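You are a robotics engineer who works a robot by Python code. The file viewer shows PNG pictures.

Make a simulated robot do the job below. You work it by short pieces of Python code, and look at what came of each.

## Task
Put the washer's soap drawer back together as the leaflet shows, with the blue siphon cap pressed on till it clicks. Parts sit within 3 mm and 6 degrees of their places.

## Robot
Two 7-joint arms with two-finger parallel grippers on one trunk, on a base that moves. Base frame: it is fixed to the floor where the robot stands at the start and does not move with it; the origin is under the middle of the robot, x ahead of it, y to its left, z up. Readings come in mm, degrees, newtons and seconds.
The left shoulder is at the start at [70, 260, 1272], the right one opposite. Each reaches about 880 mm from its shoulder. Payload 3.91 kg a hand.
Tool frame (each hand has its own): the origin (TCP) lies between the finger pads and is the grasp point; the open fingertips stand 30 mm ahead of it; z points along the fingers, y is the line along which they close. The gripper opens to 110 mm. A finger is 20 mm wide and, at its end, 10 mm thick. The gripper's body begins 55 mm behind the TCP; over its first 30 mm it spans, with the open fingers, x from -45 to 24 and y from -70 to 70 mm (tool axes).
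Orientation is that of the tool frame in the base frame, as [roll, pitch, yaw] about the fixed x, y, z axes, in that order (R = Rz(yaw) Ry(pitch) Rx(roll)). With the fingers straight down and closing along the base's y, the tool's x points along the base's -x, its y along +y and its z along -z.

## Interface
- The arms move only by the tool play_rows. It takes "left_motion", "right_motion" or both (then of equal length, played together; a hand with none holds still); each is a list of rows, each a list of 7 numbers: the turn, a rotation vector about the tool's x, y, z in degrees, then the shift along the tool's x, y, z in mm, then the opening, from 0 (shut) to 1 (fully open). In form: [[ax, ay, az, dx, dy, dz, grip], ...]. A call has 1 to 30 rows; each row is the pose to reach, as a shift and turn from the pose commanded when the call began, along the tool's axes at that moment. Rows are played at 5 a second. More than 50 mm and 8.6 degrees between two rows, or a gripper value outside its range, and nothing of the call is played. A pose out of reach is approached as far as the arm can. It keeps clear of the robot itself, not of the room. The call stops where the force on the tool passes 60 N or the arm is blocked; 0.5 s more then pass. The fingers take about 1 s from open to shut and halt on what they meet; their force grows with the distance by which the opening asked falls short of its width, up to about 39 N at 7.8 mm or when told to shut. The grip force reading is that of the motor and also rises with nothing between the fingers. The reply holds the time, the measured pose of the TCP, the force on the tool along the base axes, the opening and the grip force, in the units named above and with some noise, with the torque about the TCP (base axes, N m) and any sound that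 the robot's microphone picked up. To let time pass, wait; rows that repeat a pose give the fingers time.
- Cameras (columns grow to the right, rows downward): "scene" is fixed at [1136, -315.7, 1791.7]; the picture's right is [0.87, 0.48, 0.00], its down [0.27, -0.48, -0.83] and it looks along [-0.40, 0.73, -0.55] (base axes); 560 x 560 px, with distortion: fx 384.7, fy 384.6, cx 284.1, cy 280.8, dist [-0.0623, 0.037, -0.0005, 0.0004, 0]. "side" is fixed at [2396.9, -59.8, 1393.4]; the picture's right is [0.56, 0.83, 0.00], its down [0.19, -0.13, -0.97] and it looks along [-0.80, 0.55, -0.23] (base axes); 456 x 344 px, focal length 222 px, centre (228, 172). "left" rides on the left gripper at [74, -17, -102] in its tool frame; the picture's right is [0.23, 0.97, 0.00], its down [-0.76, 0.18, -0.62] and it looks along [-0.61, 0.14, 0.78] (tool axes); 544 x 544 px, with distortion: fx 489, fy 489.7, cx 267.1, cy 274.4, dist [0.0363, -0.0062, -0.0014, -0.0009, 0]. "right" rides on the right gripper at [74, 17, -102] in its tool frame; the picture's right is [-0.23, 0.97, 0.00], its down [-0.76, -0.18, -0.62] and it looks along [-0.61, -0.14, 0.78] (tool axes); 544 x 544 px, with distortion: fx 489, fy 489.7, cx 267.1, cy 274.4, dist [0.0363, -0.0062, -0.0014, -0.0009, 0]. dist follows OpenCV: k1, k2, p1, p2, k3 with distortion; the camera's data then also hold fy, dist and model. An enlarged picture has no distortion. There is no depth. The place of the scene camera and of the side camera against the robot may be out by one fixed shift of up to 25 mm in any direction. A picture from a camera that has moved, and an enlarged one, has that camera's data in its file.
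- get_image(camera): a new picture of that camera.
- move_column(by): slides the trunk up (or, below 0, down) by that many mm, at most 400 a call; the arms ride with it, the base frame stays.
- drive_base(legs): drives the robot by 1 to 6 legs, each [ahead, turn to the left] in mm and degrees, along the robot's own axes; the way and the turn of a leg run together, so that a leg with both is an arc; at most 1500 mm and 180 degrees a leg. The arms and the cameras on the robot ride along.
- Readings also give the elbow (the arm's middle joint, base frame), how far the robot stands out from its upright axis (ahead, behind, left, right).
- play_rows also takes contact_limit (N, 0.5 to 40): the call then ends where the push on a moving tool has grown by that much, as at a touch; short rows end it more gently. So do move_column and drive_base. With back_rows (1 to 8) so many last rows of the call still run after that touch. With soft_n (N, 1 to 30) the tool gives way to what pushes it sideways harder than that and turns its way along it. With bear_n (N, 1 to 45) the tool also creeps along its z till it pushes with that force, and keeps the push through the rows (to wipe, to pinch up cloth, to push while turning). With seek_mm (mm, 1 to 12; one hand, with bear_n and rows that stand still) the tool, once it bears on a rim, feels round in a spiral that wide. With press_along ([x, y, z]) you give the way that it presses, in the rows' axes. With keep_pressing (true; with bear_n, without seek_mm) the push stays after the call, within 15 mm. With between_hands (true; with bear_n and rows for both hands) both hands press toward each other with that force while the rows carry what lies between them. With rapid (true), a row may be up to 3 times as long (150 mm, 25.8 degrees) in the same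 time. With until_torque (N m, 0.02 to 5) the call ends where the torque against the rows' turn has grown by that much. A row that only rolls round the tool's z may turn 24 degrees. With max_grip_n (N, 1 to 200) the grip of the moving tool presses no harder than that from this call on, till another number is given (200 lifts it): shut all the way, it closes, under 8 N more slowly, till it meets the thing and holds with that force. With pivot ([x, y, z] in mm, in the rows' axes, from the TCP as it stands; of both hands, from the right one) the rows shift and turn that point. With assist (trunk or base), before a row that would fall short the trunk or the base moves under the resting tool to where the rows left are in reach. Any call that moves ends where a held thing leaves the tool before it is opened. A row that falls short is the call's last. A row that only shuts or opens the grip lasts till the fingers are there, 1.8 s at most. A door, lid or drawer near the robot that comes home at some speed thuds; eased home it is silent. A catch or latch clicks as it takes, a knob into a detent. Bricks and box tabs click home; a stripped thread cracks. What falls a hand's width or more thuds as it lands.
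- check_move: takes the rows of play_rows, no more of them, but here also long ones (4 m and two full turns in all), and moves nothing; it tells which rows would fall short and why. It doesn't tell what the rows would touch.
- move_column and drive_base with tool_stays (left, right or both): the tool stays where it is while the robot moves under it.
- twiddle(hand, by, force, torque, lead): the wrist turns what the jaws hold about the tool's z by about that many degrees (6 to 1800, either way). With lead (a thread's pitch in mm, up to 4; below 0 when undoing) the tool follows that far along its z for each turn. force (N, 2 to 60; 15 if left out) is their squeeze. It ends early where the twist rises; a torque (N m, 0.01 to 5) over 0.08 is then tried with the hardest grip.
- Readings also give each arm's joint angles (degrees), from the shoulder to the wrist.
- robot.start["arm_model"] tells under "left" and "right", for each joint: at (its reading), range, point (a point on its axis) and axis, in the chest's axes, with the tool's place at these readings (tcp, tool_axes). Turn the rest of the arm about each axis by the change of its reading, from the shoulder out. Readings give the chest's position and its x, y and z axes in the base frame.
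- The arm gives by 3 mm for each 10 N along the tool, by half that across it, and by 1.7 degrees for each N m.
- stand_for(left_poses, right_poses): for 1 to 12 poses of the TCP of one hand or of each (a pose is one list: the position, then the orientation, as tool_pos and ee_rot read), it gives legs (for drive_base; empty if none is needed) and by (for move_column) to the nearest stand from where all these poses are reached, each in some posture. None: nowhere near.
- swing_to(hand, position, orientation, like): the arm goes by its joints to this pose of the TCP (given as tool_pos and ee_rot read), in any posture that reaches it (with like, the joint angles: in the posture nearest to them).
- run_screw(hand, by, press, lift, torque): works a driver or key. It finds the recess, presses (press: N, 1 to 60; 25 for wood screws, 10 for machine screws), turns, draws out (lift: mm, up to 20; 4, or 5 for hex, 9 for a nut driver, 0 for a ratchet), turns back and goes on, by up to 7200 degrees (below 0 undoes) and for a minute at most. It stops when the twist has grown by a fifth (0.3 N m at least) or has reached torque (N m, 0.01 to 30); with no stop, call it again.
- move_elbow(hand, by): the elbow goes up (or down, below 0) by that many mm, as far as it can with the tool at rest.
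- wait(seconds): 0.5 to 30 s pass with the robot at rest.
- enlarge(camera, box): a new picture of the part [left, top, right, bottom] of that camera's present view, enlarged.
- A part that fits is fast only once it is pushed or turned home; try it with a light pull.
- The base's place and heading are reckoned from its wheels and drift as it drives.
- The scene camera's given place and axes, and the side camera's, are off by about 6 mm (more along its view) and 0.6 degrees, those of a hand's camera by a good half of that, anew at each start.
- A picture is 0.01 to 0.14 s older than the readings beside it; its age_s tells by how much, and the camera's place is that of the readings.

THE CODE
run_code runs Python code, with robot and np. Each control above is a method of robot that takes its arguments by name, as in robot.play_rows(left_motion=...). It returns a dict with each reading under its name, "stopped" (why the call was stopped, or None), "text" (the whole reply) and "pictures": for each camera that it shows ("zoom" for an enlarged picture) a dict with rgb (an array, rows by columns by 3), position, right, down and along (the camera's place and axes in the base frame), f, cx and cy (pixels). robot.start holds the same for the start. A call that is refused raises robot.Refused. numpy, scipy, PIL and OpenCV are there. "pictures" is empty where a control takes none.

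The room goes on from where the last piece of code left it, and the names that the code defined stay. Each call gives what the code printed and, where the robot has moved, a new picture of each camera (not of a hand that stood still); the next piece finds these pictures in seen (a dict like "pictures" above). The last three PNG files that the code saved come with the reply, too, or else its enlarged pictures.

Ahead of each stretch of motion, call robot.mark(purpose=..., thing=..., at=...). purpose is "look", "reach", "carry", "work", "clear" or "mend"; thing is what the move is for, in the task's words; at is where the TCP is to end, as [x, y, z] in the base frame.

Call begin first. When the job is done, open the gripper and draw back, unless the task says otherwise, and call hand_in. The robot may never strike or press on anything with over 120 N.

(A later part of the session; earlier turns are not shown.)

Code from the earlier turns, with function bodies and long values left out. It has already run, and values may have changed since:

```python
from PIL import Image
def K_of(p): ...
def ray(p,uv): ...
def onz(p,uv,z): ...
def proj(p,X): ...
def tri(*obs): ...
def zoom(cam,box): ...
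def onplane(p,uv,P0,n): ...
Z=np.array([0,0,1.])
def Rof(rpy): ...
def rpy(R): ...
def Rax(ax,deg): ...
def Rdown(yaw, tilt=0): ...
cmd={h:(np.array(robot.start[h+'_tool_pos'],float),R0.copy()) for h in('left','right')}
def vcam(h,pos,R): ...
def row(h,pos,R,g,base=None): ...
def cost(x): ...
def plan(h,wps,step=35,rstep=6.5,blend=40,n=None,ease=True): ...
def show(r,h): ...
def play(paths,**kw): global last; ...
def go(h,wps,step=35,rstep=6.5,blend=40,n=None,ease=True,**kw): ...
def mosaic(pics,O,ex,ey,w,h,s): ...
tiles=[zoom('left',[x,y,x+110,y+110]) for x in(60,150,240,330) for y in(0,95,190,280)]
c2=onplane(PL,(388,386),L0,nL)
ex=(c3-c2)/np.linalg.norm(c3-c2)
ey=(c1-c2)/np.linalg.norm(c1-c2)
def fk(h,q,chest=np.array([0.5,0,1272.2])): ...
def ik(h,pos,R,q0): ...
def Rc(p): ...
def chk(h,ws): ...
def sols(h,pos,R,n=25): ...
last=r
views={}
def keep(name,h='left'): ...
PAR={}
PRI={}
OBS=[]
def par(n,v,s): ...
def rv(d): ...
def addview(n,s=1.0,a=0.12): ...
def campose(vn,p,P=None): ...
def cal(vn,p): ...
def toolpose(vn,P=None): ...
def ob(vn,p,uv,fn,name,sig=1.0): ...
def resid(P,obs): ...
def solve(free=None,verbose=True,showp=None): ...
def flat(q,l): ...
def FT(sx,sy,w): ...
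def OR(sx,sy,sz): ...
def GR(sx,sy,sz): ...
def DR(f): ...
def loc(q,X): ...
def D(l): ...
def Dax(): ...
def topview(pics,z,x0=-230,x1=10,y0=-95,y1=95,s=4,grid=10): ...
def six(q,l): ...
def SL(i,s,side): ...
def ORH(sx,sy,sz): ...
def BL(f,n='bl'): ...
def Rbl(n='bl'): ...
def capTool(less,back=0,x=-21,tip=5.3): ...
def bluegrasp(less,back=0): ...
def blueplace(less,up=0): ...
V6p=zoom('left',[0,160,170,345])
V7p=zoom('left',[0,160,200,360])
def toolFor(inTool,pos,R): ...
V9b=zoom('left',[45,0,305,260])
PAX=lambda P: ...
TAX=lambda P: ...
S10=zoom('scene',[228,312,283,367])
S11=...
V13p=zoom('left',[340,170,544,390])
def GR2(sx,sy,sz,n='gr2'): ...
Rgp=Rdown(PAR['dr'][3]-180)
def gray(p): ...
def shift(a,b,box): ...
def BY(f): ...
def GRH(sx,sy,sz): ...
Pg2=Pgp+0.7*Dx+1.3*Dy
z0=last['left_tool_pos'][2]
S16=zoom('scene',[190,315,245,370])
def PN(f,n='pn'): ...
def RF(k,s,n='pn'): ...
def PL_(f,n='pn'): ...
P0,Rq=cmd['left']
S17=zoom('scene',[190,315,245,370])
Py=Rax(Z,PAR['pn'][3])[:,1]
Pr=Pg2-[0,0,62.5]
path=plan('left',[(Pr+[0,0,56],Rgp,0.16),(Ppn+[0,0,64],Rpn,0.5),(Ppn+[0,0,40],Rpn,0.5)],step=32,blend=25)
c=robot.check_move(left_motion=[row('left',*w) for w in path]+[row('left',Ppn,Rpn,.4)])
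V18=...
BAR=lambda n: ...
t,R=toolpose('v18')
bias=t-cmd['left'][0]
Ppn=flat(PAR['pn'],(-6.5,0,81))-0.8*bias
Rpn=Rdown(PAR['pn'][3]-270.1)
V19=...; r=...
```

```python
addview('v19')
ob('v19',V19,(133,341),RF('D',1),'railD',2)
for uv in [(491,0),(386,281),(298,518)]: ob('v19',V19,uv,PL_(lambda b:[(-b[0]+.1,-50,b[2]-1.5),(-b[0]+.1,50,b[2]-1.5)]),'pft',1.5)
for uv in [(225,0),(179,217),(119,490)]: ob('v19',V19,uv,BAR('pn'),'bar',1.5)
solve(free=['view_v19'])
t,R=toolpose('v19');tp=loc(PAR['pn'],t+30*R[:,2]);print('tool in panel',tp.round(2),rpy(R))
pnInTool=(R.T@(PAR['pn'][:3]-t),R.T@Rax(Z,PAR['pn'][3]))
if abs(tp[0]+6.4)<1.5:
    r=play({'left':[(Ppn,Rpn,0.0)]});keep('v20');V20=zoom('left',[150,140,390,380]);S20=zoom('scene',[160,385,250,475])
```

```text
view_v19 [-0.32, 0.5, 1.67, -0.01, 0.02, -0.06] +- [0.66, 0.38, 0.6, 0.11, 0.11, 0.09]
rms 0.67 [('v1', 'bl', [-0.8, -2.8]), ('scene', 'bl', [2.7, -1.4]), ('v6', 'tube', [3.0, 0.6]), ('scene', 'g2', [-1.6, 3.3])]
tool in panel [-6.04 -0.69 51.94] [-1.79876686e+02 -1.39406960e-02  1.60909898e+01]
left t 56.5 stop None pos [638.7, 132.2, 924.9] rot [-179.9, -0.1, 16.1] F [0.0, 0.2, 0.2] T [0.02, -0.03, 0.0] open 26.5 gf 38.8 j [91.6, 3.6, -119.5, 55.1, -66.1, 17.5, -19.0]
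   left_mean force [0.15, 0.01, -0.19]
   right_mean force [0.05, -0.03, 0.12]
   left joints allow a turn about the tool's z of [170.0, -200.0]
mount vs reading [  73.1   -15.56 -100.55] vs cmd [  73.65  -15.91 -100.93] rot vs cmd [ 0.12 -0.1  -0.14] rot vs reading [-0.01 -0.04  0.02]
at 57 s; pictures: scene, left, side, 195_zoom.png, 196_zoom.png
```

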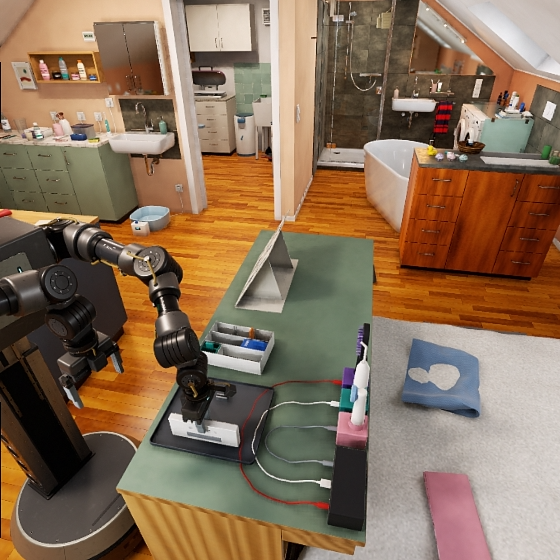

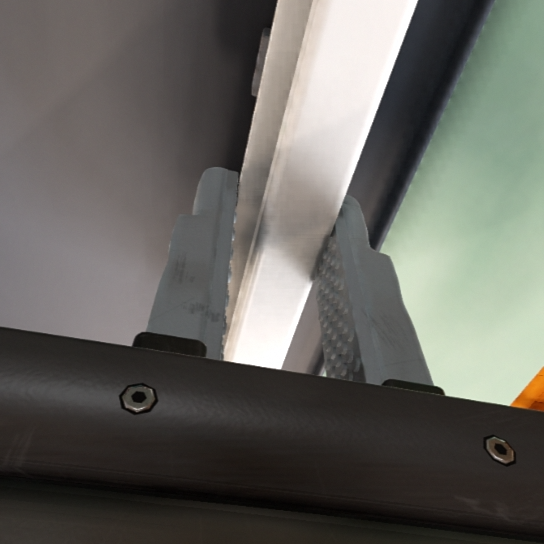

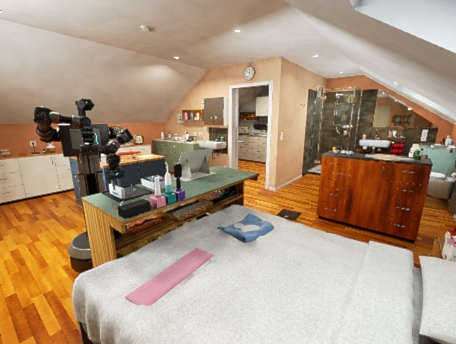

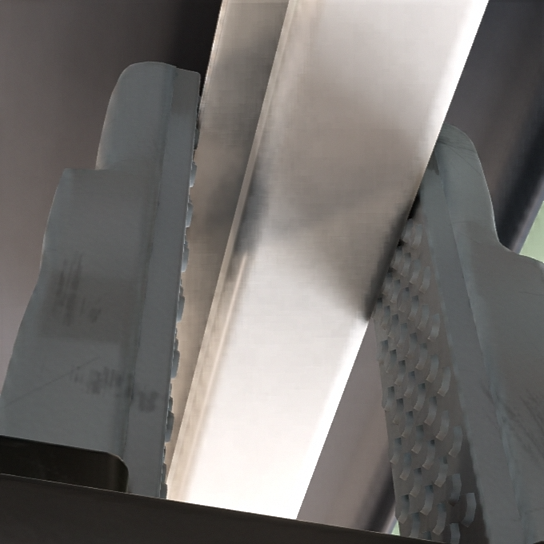

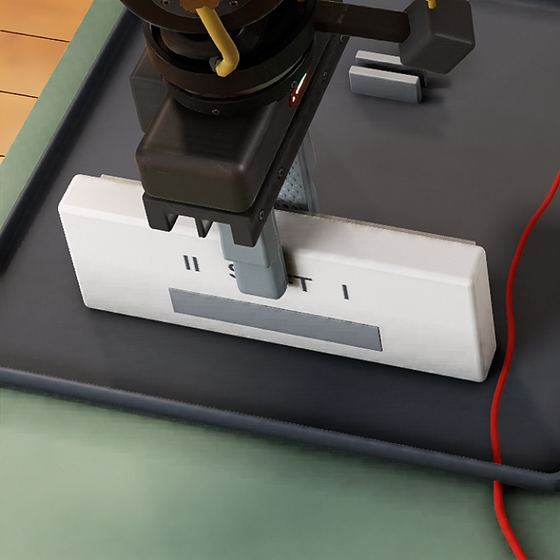

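```python
Rpp=Rdown(PAR['dr'][3]-270);Ppp=D((-220.25-6.4,-0.7,68+81.9-0.7))
path=plan('left',[(Ppn+[0,0,50],Rpn,0),(Ppn+[-25,35,88],Rax(Z,-9)@Rpn,0),(Ppp+[2,-6,28],Rax(Z,2)@Rpp,0),(Ppp,Rpp,0)],step=30,blend=25)
c=robot.check_move(left_motion=[row('left',*w) for w in path]+[row('left',Ppp-[0,0,74],Rpp,0)]);print(c['text'],len(path),[loc(PAR['dr'],w[0]-[0,0,82]).round(0).tolist() for w in path])
if c['text'].startswith('every'):
    robot.mark(purpose='carry',thing='front panel',at=(Ppp-[0,0,66]).tolist())
    r=play({'left':path});keep('v21')
    V21=zoom('left',[130,0,430,300]);S21=zoom('scene',[180,298,250,368])
```

```text
every row is in reach 19 [[-72.0, -338.0, 16.0], [-72.0, -337.0, 41.0], [-77.0, -325.0, 65.0], [-86.0, -305.0, 83.0], [-95.0, -284.0, 91.0], [-106.0, -261.0, 92.0], [-117.0, -239.0, 92.0], [-127.0, -216.0, 92.0], [-138.0, -194.0, 93.0], [-148.0, -172.0, 93.0], [-159.0, -149.0, 93.0], [-170.0, -127.0, 94.0], [-180.0, -104.0, 94.0], [-191.0, -82.0, 94.0], [-201.0, -59.0, 94.0], [-212.0, -37.0, 95.0], [-221.0, -17.0, 94.0], [-226.0, -4.0, 80.0], [-227.0, -1.0, 67.0]]
left t 60.8 stop None pos [410.6, 425.4, 989.0] rot [179.8, 0.1, -77.2] F [0.3, 0.1, -0.7] T [0.0, 0.0, -0.03] open 26.5 gf 39.1 j [114.1, 62.1, -129.0, 120.4, -69.6, 1.1, -112.4]
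   left joints allow a turn about the tool's z of [60.0, -280.0]
mount vs reading [  74.16  -17.63 -100.29] vs cmd [  73.99  -16.43 -100.38] rot vs cmd [-0.01  0.19 -0.08] rot vs reading [-0.06 -0.03  0.06]
at 61 s; pictures: scene, left, side, 201_zoom.png, 202_zoom.png
```

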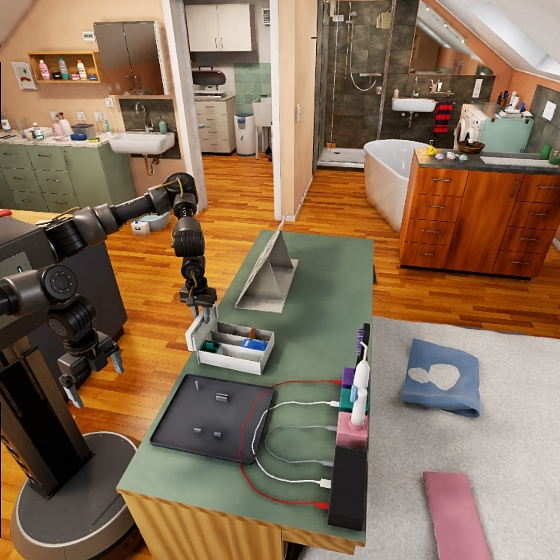

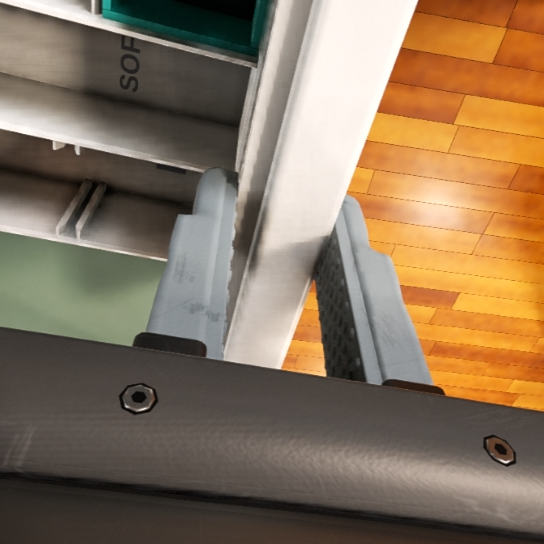

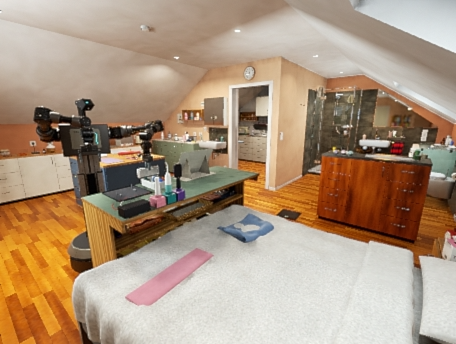

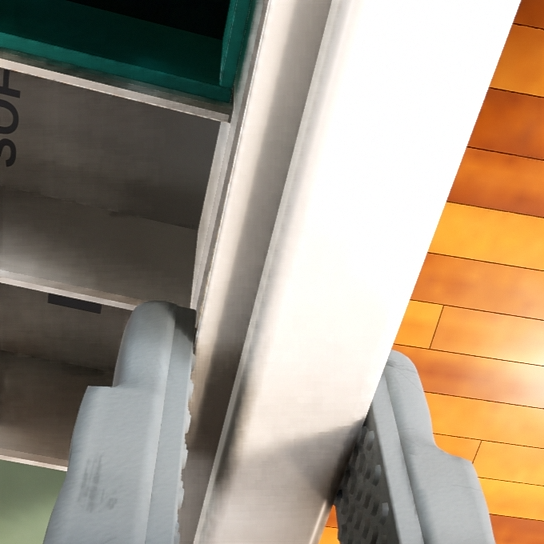

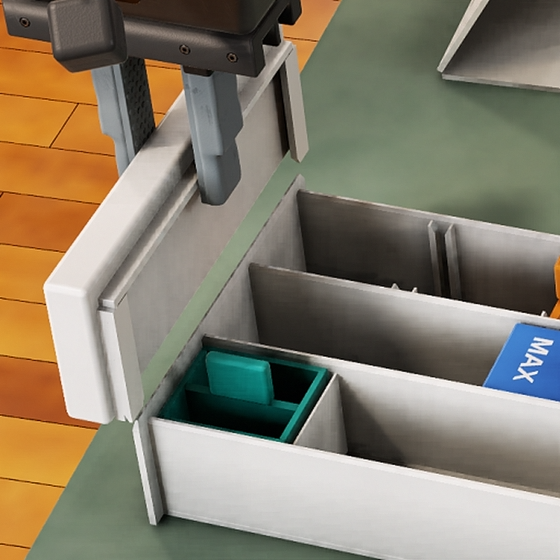

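```python
S21a=zoom('scene',[182,328,212,358]);S21b=zoom('scene',[202,300,232,330]);V21b=zoom('left',[30,0,290,260])
```

```text
at 61 s; pictures: 204_zoom.png, 205_zoom.png, 206_zoom.png
```

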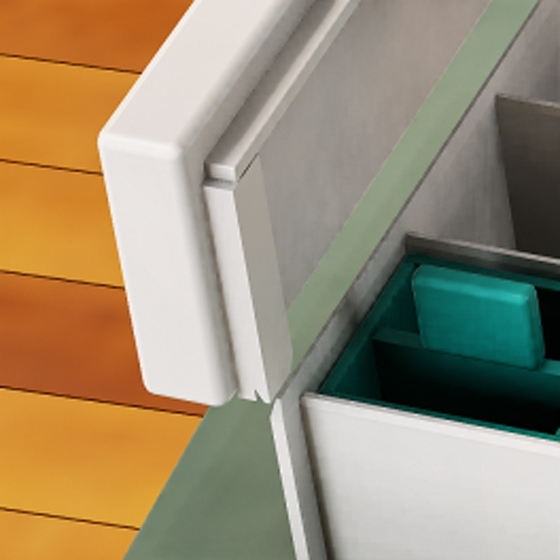

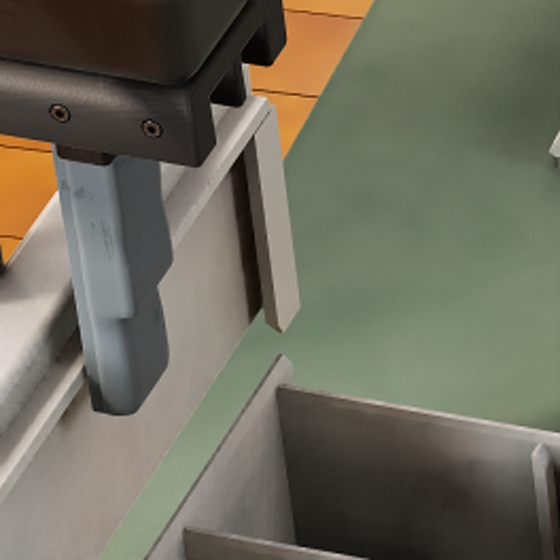

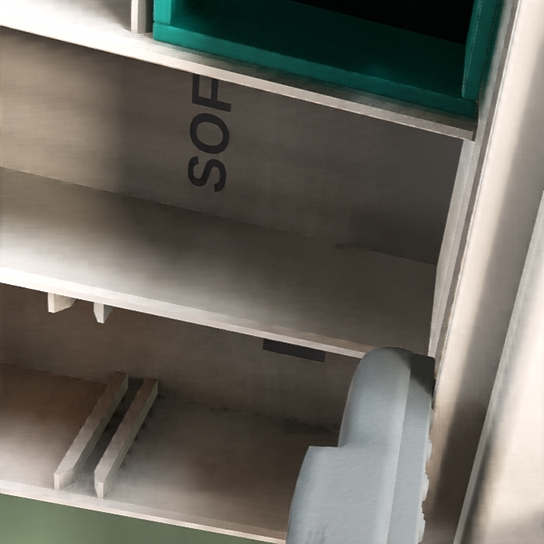

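```python
addview('v21');par('pnh',[*D((-220.25,0,68)),12.9,0,0],[5,5,5,1,1,1])
for uv,a_ in [((48,311),(1,1,1)),((103,323),(1,-1,1)),((54,473),(1,1,0)),((103,483),(1,-1,0))]: ob('v21',V21b,uv,SL(*a_),'sl',1.5)
ob('v21',V21b,(439,266),BY(lambda b:(b[0],b[4],b[3])),'bay',1.5)
ob('v21',V21b,(464,139),BY(lambda b:(b[0],-b[4],52)),'bay2',2)
for uv in[(0,493),(286,541)]: ob('v21',V21b,uv,lambda P:np.array([flat(P['dr'],(x,P['drd'][0],P['drd'][1])) for x in(-100,-200)]),'wall',1.5)
for p,s,L in [(S21a,-1,dict(A=(202,185),B=(234,188),C=(274,404),F=(260,154))),(S21b,1,dict(B=(275,107),C=(301,307),D=(283,333),F=(256,138)))]:
    for k,uv in L.items(): ob('scene',p,uv,RF(k,s,'pnh'),'hrail%s%d'%(k,s),1.3)
for uv in [(522,0),(386,365),(320,540)]: ob('v21',V21,uv,PL_(lambda b:[(-b[0]+.1,-50,b[2]-1.5),(-b[0]+.1,50,b[2]-1.5)],'pnh'),'pft',1.5)
for uv in [(517,0),(445,330)]: ob('v21',V21b,uv,BAR('pnh'),'bar',2)
solve(free=['pnh','view_v21'])
def rep(q): 
    for nm,l in dict(botR=(2.15,-85,0),botL=(2.15,85,0),topR=(2.15,-85,60),topL=(2.15,85,60)).items():print(nm,loc(PAR['dr'],q(l)).round(2))
rep(lambda l:six(PAR['pnh'],l))
t,R=toolpose('v21');print('by the grip');rep(lambda l:t+R@(pnInTool[0]+[0,-0.3,0]+pnInTool[1]@np.array(l)))
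# flange ridge for comparison
Dx,Dy=Dax()
print('ridge L',loc(PAR['dr'],onz(cal('scene',S21b),(281,354),PAR['dr'][2]+61.5)).round(1))
for uv in [(545,0),(330,322)]: print('ridge',loc(PAR['dr'],onz(cal('scene',S21a),uv,PAR['dr'][2]+61.5)).round(1))
print(shift(V20,zoom('left',[150,140,390,380]),(230,10,400,300)))
```

```text
pnh [416.2, 427.22, 906.92, 13.44, 0.03, 0.26] +- [0.51, 0.53, 0.56, 0.08, 0.09, 0.24]
view_v21 [-0.47, -0.68, 0.17, 0.03, 0.03, 0.1] +- [0.43, 0.47, 0.44, 0.11, 0.11, 0.1]
rms 0.71 [('v1', 'bl', [-0.8, -2.8]), ('scene', 'bl', [2.7, -1.4]), ('v6', 'tube', [3.0, 0.6]), ('scene', 'g2', [-1.6, 3.3]), ('v21', 'bay2', [5.3, -0.9])]
botR [-219.26  -84.78   67.35]
botL [-220.76   85.22   67.44]
topR [-218.98  -84.8   127.35]
topL [-220.48   85.19  127.44]
by the grip
botR [-219.59  -85.07   66.77]
botL [-220.55   84.93   67.24]
topR [-219.28  -85.23  126.77]
topL [-220.24   84.77  127.24]
ridge L [-217.1   81.5   61.5]
ridge [-216.1   51.8   61.5]
ridge [-216.8  -59.8   61.5]
[-19.62  86.88]
at 61 s; pictures: 207_zoom.png
```

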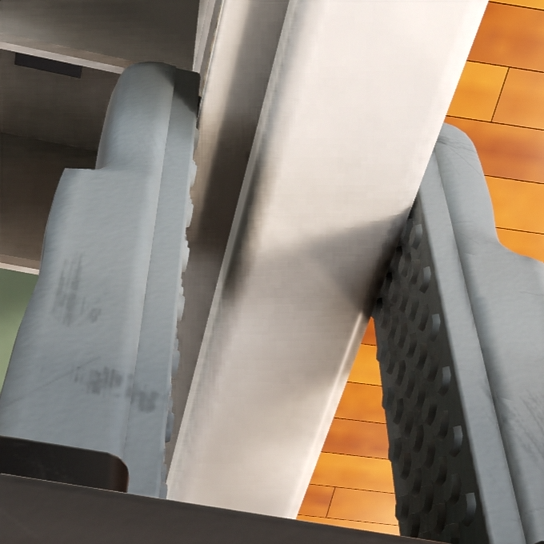

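```python
OBS[:]=[o for o in OBS if o[4]!='bay2']
solve(free=['pnh','view_v21']);rep(lambda l:six(PAR['pnh'],l))
g=loc(PAR['dr'],six(PAR['pnh'],(2.15,0,0)));dyaw=PAR['dr'][3]-PAR['pnh'][3];print(g,dyaw)
Pp2=Ppp+(-218.0-g[0])*Dx-g[1]*Dy;Rp2=Rax(Z,0.9*dyaw)@Rpp
robot.mark(purpose='carry',thing='front panel',at=(Pp2-[0,0,66]).tolist())
z0=last['left_tool_pos'][2]
r=play({'left':[(Pp2-[0,0,d],Rp2,0) for d in [1.5,4.5,8,12,16,21,26,31,36,41,46,51,56,60,63,65.5,67.3]]},contact_limit=6);print('down',z0-r['left_tool_pos'][2])
if r['stopped']: cmd['left']=(Pp2-[0,0,z0-r['left_tool_pos'][2]+0.5],Rp2)
keep('v22');S22=zoom('scene',[185,308,250,373])
```

```text
pnh [416.44, 426.94, 907.21, 13.44, 0.02, 0.32] +- [0.51, 0.52, 0.55, 0.08, 0.09, 0.24]
view_v21 [-0.43, -0.29, -0.06, 0.01, 0.02, 0.1] +- [0.42, 0.49, 0.44, 0.1, 0.1, 0.1]
rms 0.67 [('v1', 'bl', [-0.8, -2.8]), ('scene', 'bl', [2.7, -1.4]), ('v6', 'tube', [3.0, 0.6]), ('scene', 'g2', [-1.6, 3.3])]
botR [-219.08  -85.1    67.65]
botL [-220.59   84.9    67.72]
topR [-218.75  -85.12  127.65]
topL [-220.26   84.87  127.72]
[-2.19836517e+02 -1.00183927e-01  6.76831786e+01] -0.5091543600788366
left t 64.6 stop None pos [414.3, 425.0, 922.2] rot [179.7, 0.2, -77.7] F [0.0, -0.5, -0.6] T [0.02, 0.02, 0.01] open 26.5 gf 39.3 j [99.9, 61.6, -124.2, 115.1, -65.0, -6.0, -116.9]
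   left joints allow a turn about the tool's z of [50.0, -290.0]
down 66.79999999999995
mount vs reading [ 71.3  -16.4  -99.84] vs cmd [  72.64  -17.02 -100.28] rot vs cmd [ 0.02  0.29 -0.06] rot vs reading [-0.11 -0.05  0.12]
at 65 s; pictures: scene, left, side, 210_zoom.png
```

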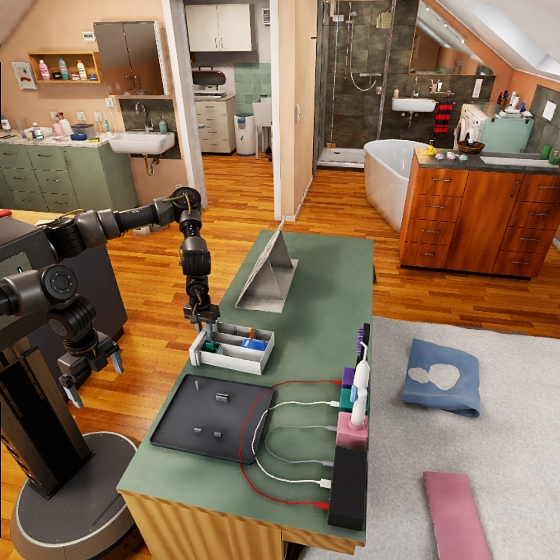

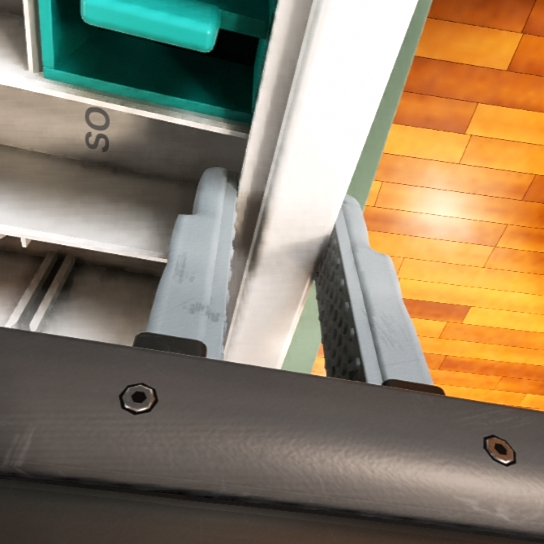

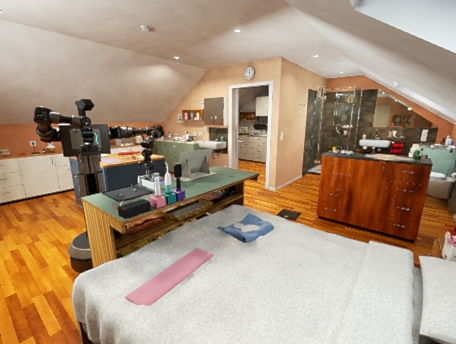

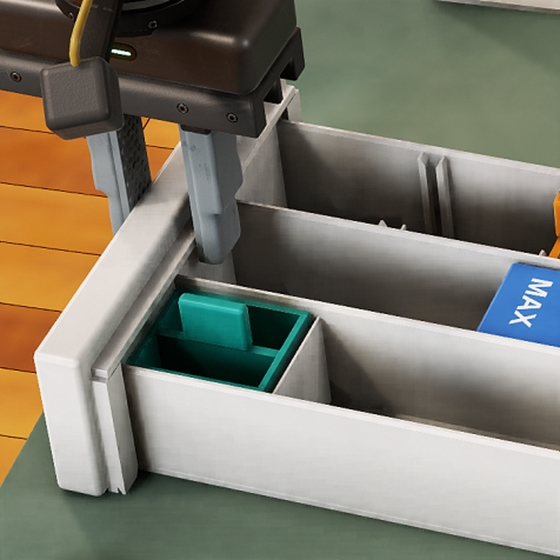

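```python
P0,Rq=cmd['left']
robot.mark(purpose='work',thing='front panel',at=(P0-[0,0,1]).tolist())
r=play({'left':[(P0-[0,0,d],Rq,0) for d in [1.5,3,4.2,5]]},contact_limit=18);print('down',z0-r['left_tool_pos'][2])
S23a=zoom('scene',[185,338,215,368]);S23b=zoom('scene',[203,310,233,340])
```

```text
left t 65.6 stop None pos [413.5, 426.7, 921.5] rot [-180.0, -0.1, -77.7] F [-1.4, 1.1, 7.4] T [-0.03, -0.09, -0.05] open 26.5 gf 38.8 j [99.5, 61.6, -124.1, 115.0, -64.7, -6.3, -117.1]
   left joints allow a turn about the tool's z of [50.0, -290.0]
down 67.5
at 66 s; pictures: scene, side, 213_zoom.png, 214_zoom.png
```

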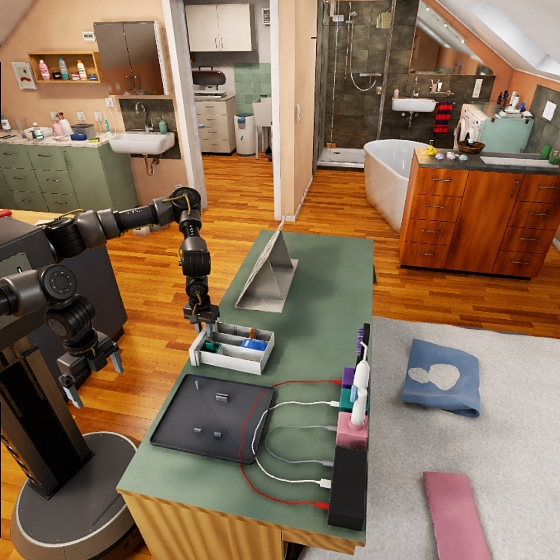

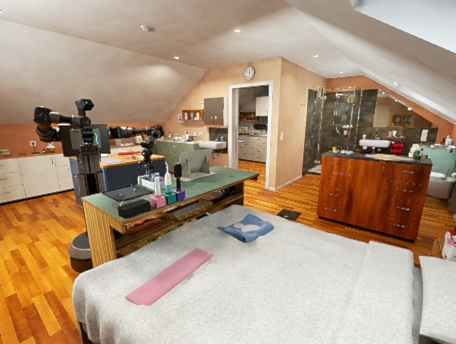

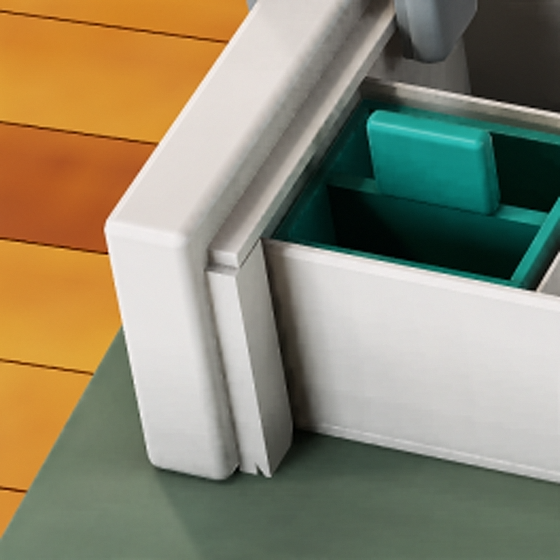

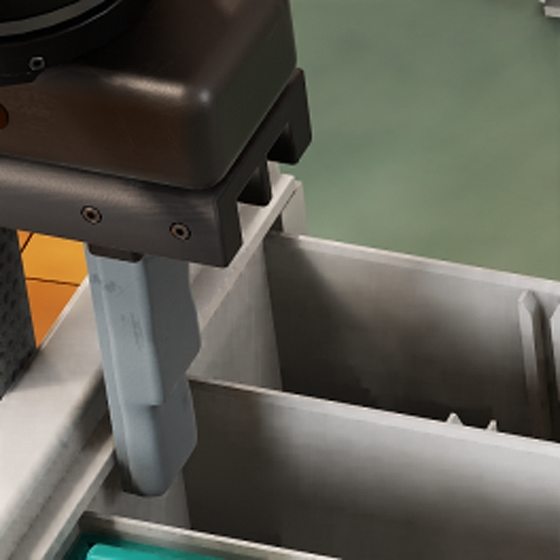

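```python
par('pnf',[*D((-220.2,0,1)),12.95,0,0],[3,1.0,5,0.5,1,1])
for p,s,L in [(S23a,-1,dict(A=(206,270),B=(236,274),C=(271,477),F=(261,238))),(S23b,1,dict(B=(301,181),F=(281,212)))]:
    for k,uv in L.items(): ob('scene',p,uv,RF(k,s,'pnf'),'frail%s%d'%(k,s),1.3)
solve(free=['pnf']);rep(lambda l:six(PAR['pnf'],l))
g=loc(PAR['dr'],six(PAR['pnf'],(2.15,0,0)))
if abs(g[0]+218)<1.6 and g[2]<3:
    Pr=Pp2-[0,0,68.5];Pe=Pr+[-45,20,170]
    robot.mark(purpose='clear',thing='front panel',at=Pe.tolist())
    r=play({'left':[(Pr,Rp2,0),(Pr,Rp2,0.42)]})
    path=plan('left',[(Pr+[0,0,55],Rp2,0.46),(Pe,Rp2,1.0)],step=30,blend=20)
    c=robot.check_move(left_motion=[row('left',*w) for w in path]);print(c['text'])
    if c['text'].startswith('every'):
        r=play({'left':path})
        SFa=zoom('scene',[182,298,282,398]);SFb=zoom('scene',[222,315,282,375]);SFc=zoom('scene',[185,308,250,373])
```

```text
pnf [418.24, 426.94, 840.05, 12.89, 0.05, 0.45] +- [0.93, 0.94, 1.07, 0.11, 0.14, 0.34]
rms 0.67 [('v1', 'bl', [-0.8, -2.8]), ('scene', 'bl', [2.7, -1.4]), ('v6', 'tube', [3.0, 0.6]), ('scene', 'g2', [-1.6, 3.3])]
botR [-218.14  -85.53    0.43]
botL [-218.02   84.47    0.6 ]
topR [-217.67  -85.59   60.43]
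topL [-217.55   84.41   60.59]
left t 66.3 stop None pos [413.9, 426.9, 921.2] rot [-180.0, -0.1, -77.7] F [0.9, -0.2, -0.6] T [0.01, 0.03, -0.01] open 46.3 gf 0.1 j [99.6, 61.7, -124.1, 115.2, -64.7, -6.4, -117.0]
   left joints allow a turn about the tool's z of [50.0, -290.0]
every row is in reach
left t 68.3 stop None pos [368.0, 445.9, 1090.4] rot [179.9, -0.2, -77.7] F [-0.3, 0.8, 0.3] T [0.01, -0.01, -0.01] open 110.2 gf 0.2 j [136.4, 69.1, -130.0, 129.6, -83.5, 14.4, -111.9]
   left joints allow a turn about the tool's z of [60.0, -280.0]
at 68 s; pictures: scene, left, side, 219_zoom.png, 220_zoom.png, 221_zoom.png
```

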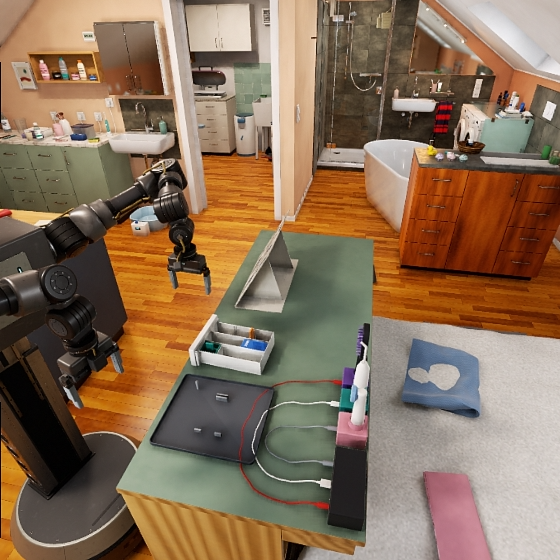

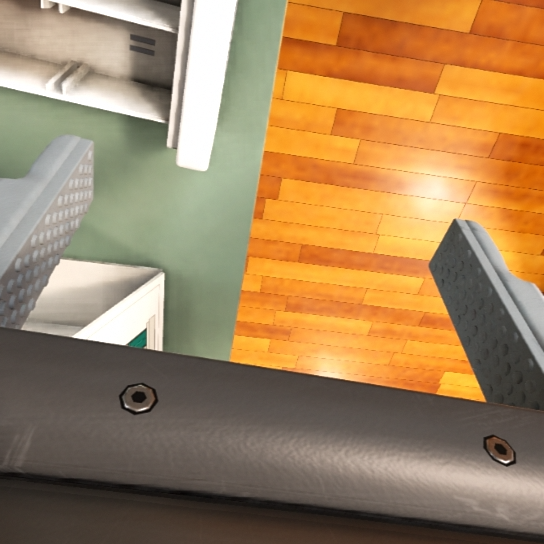

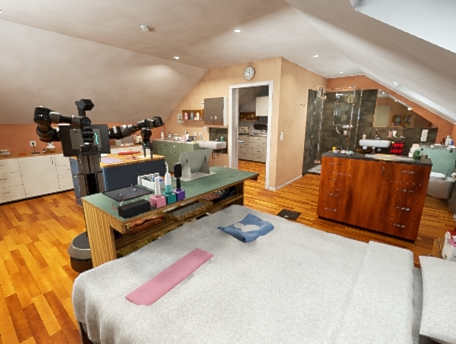

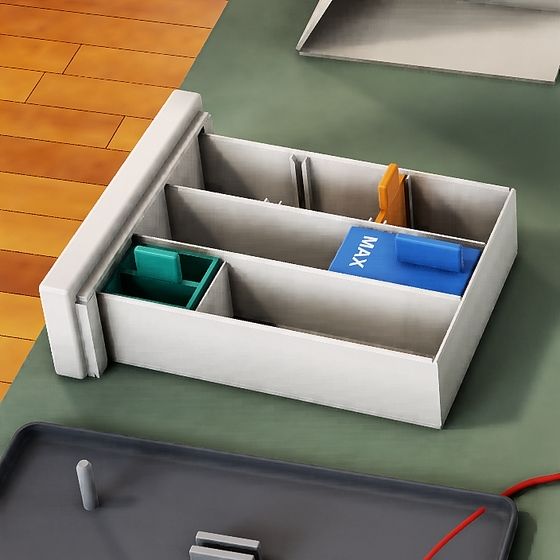

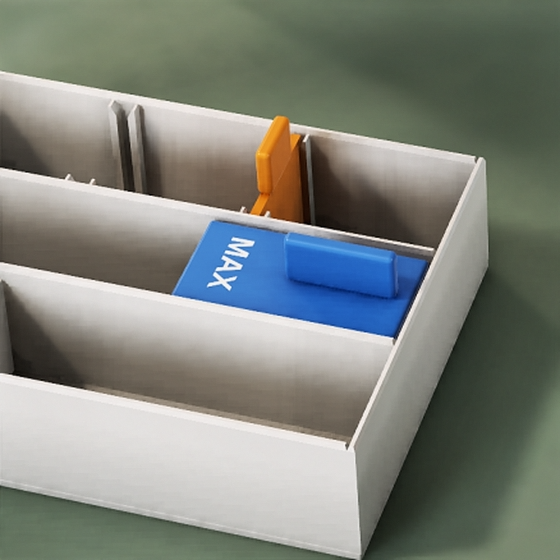

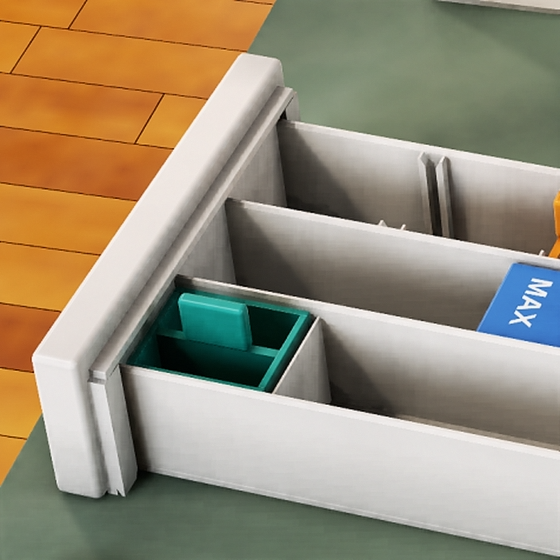

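```python
SF=zoom('scene',[228,312,283,367])
print('cap now vs pressed (px)',shift(S11,SF,(150,275,225,350)),' vs before the click',shift(S10,SF,(150,275,225,350)),' drawer',shift(S11,SF,(290,480,345,555)))
Dx,Dy=Dax()
X,e=tri((cal('v21',V21b),(152,22)),(cal('scene',SFc),(310,311)));print('green rim corner',loc(PAR['dr'],X).round(1),e)
print('green rim on y plane',loc(PAR['dr'],onplane(cal('scene',SFc),(310,311),D((0,-26,0)),Dy)).round(1))
c9=cal('v9',V9b)
for uv in [(158,261),(324,297),(83,380)]: print('divider',loc(PAR['dr'],onplane(c9,uv,D((-73.0,0,0)),Dx)).round(1))
print('floor',PAR['bay'][3].round(1),PAR['II'][2].round(1))
Fa=zoom('scene',[185,338,215,368]);print('panel now vs pressed (px)',shift(S23a,Fa,(95,200,290,300)),shift(S23a,Fa,(135,400,290,490)))
Fl=zoom('left',[110,60,240,190]);Ft=zoom('scene',[135,300,395,560])
```

```text
cap now vs pressed (px) [2.23 0.29]  vs before the click [3.39 3.22]  drawer [1.4  0.67]
green rim corner [-157.5  -27.7   53.1] [0.9, 0.9]
green rim on y plane [-157.5  -26.    52.2]
divider [-73.   70.5   4.1]
divider [-73.   30.5   4.3]
divider [-73.   74.5  52.2]
floor 4.3 4.2
panel now vs pressed (px) [-1.4  -0.51] [0.29 0.24]
at 68 s; pictures: 224_zoom.png, 225_zoom.png, 226_zoom.png
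```

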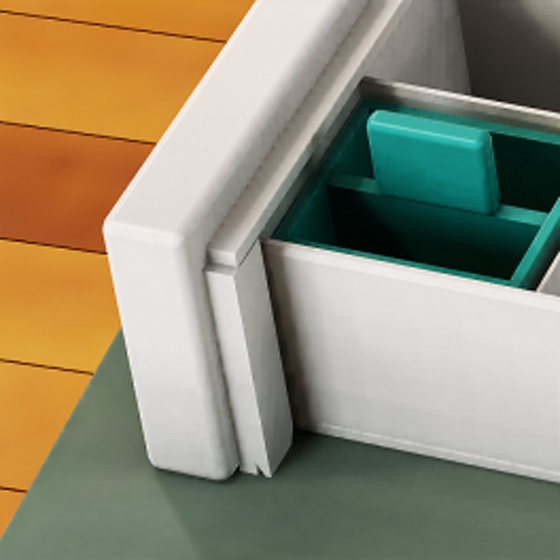

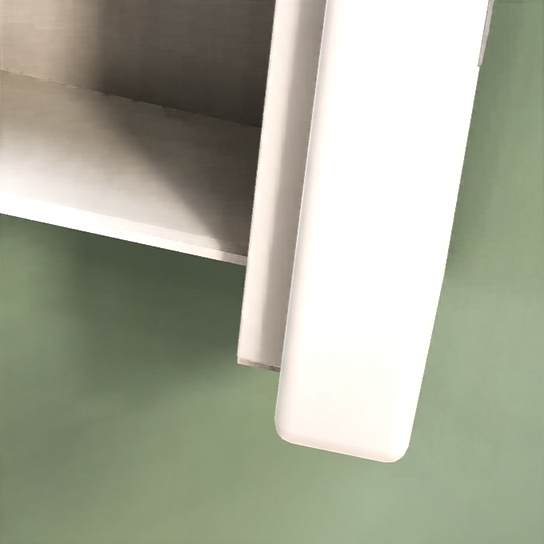

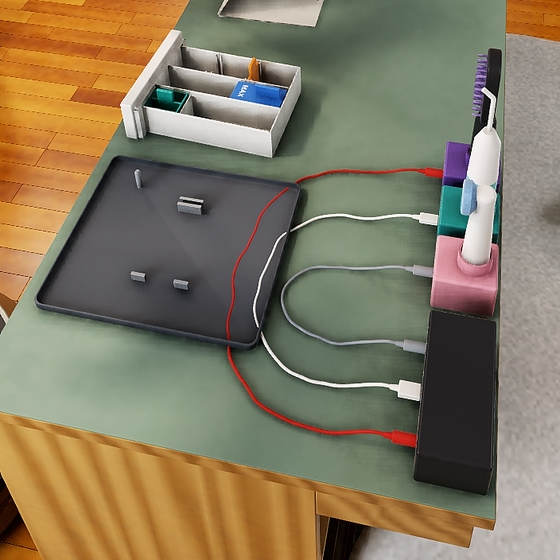

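```python
M2=mosaic(tiles,c2+ex*115+ey*160,ex,ey,125,125,9) if isinstance(c2,np.ndarray) else None
Image.fromarray(M2).save('a.png')
Image.fromarray(M2[520:820,500:860]).resize((1080,900),Image.BICUBIC).save('b.png')
Image.fromarray(views['v22']['p']['rgb'][:180,:300]).resize((1000,600),Image.BICUBIC).save('c.png')
```

```text
at 68 s; pictures: a.png, b.png, c.png
```

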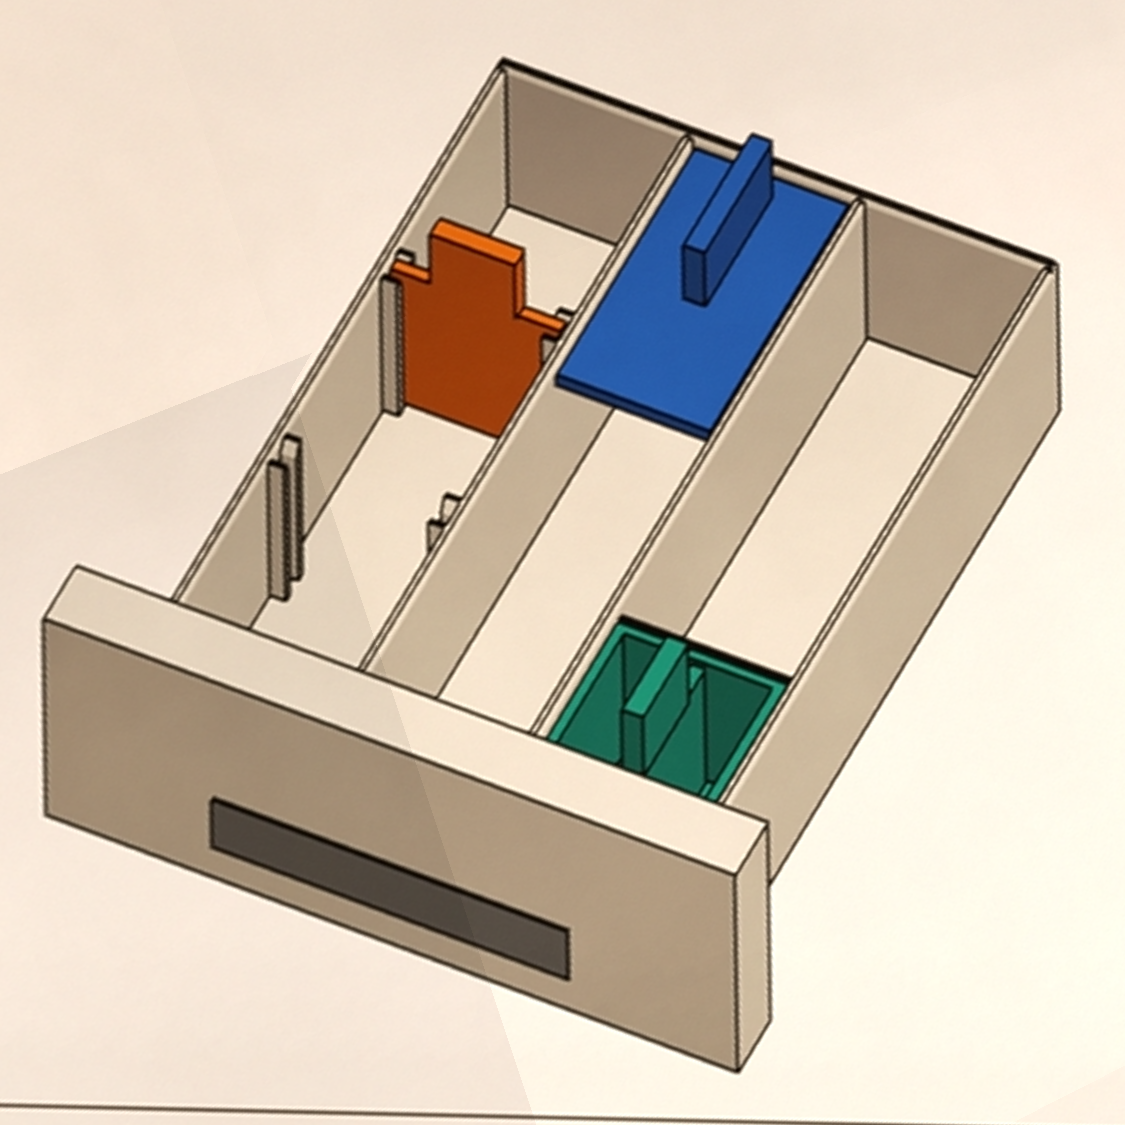

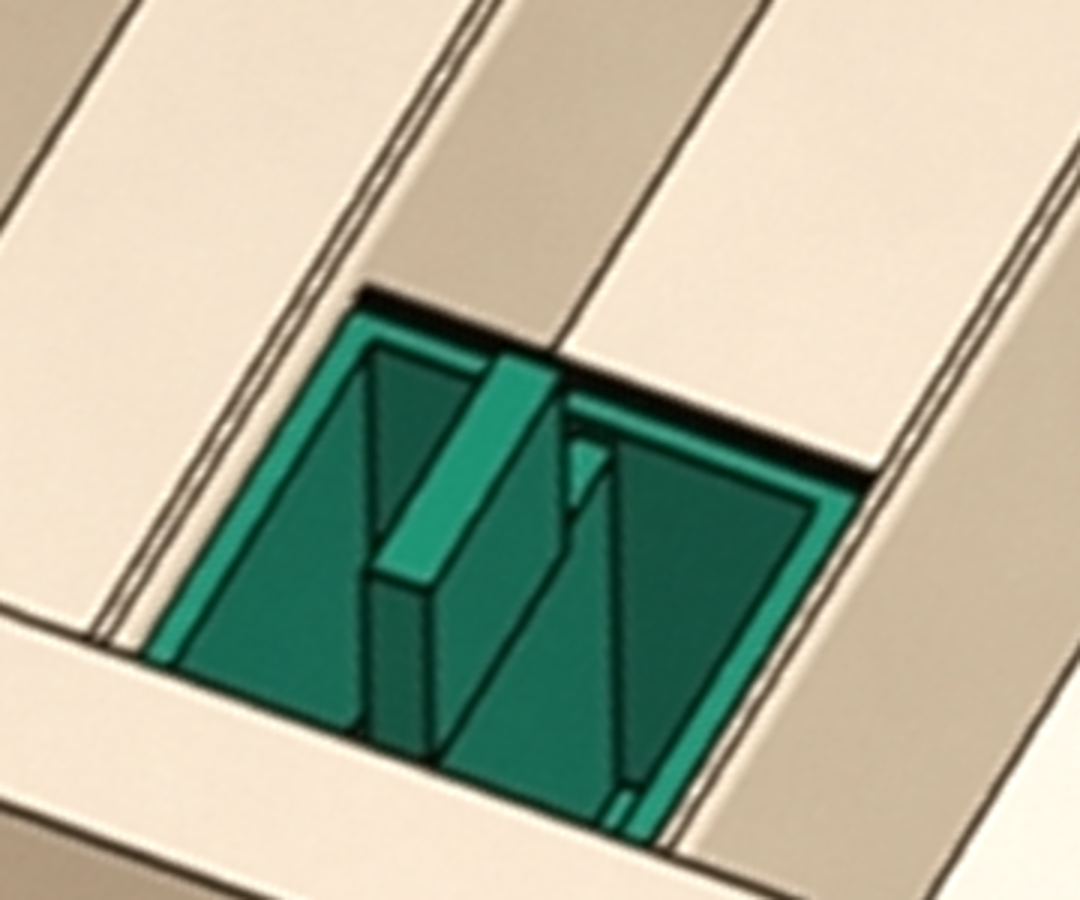

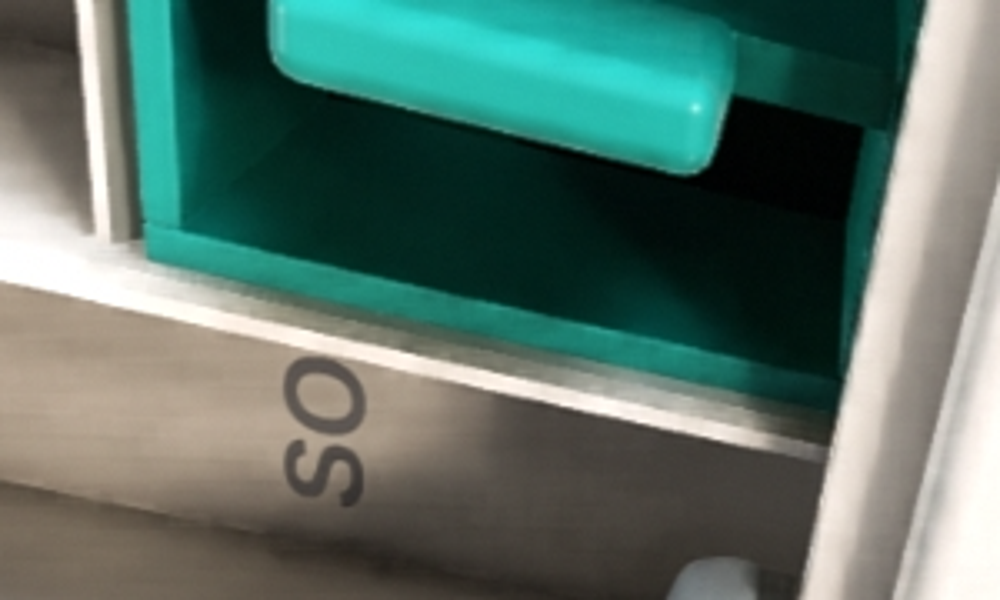

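Request:
hand_in()

```text
Handed in.
```

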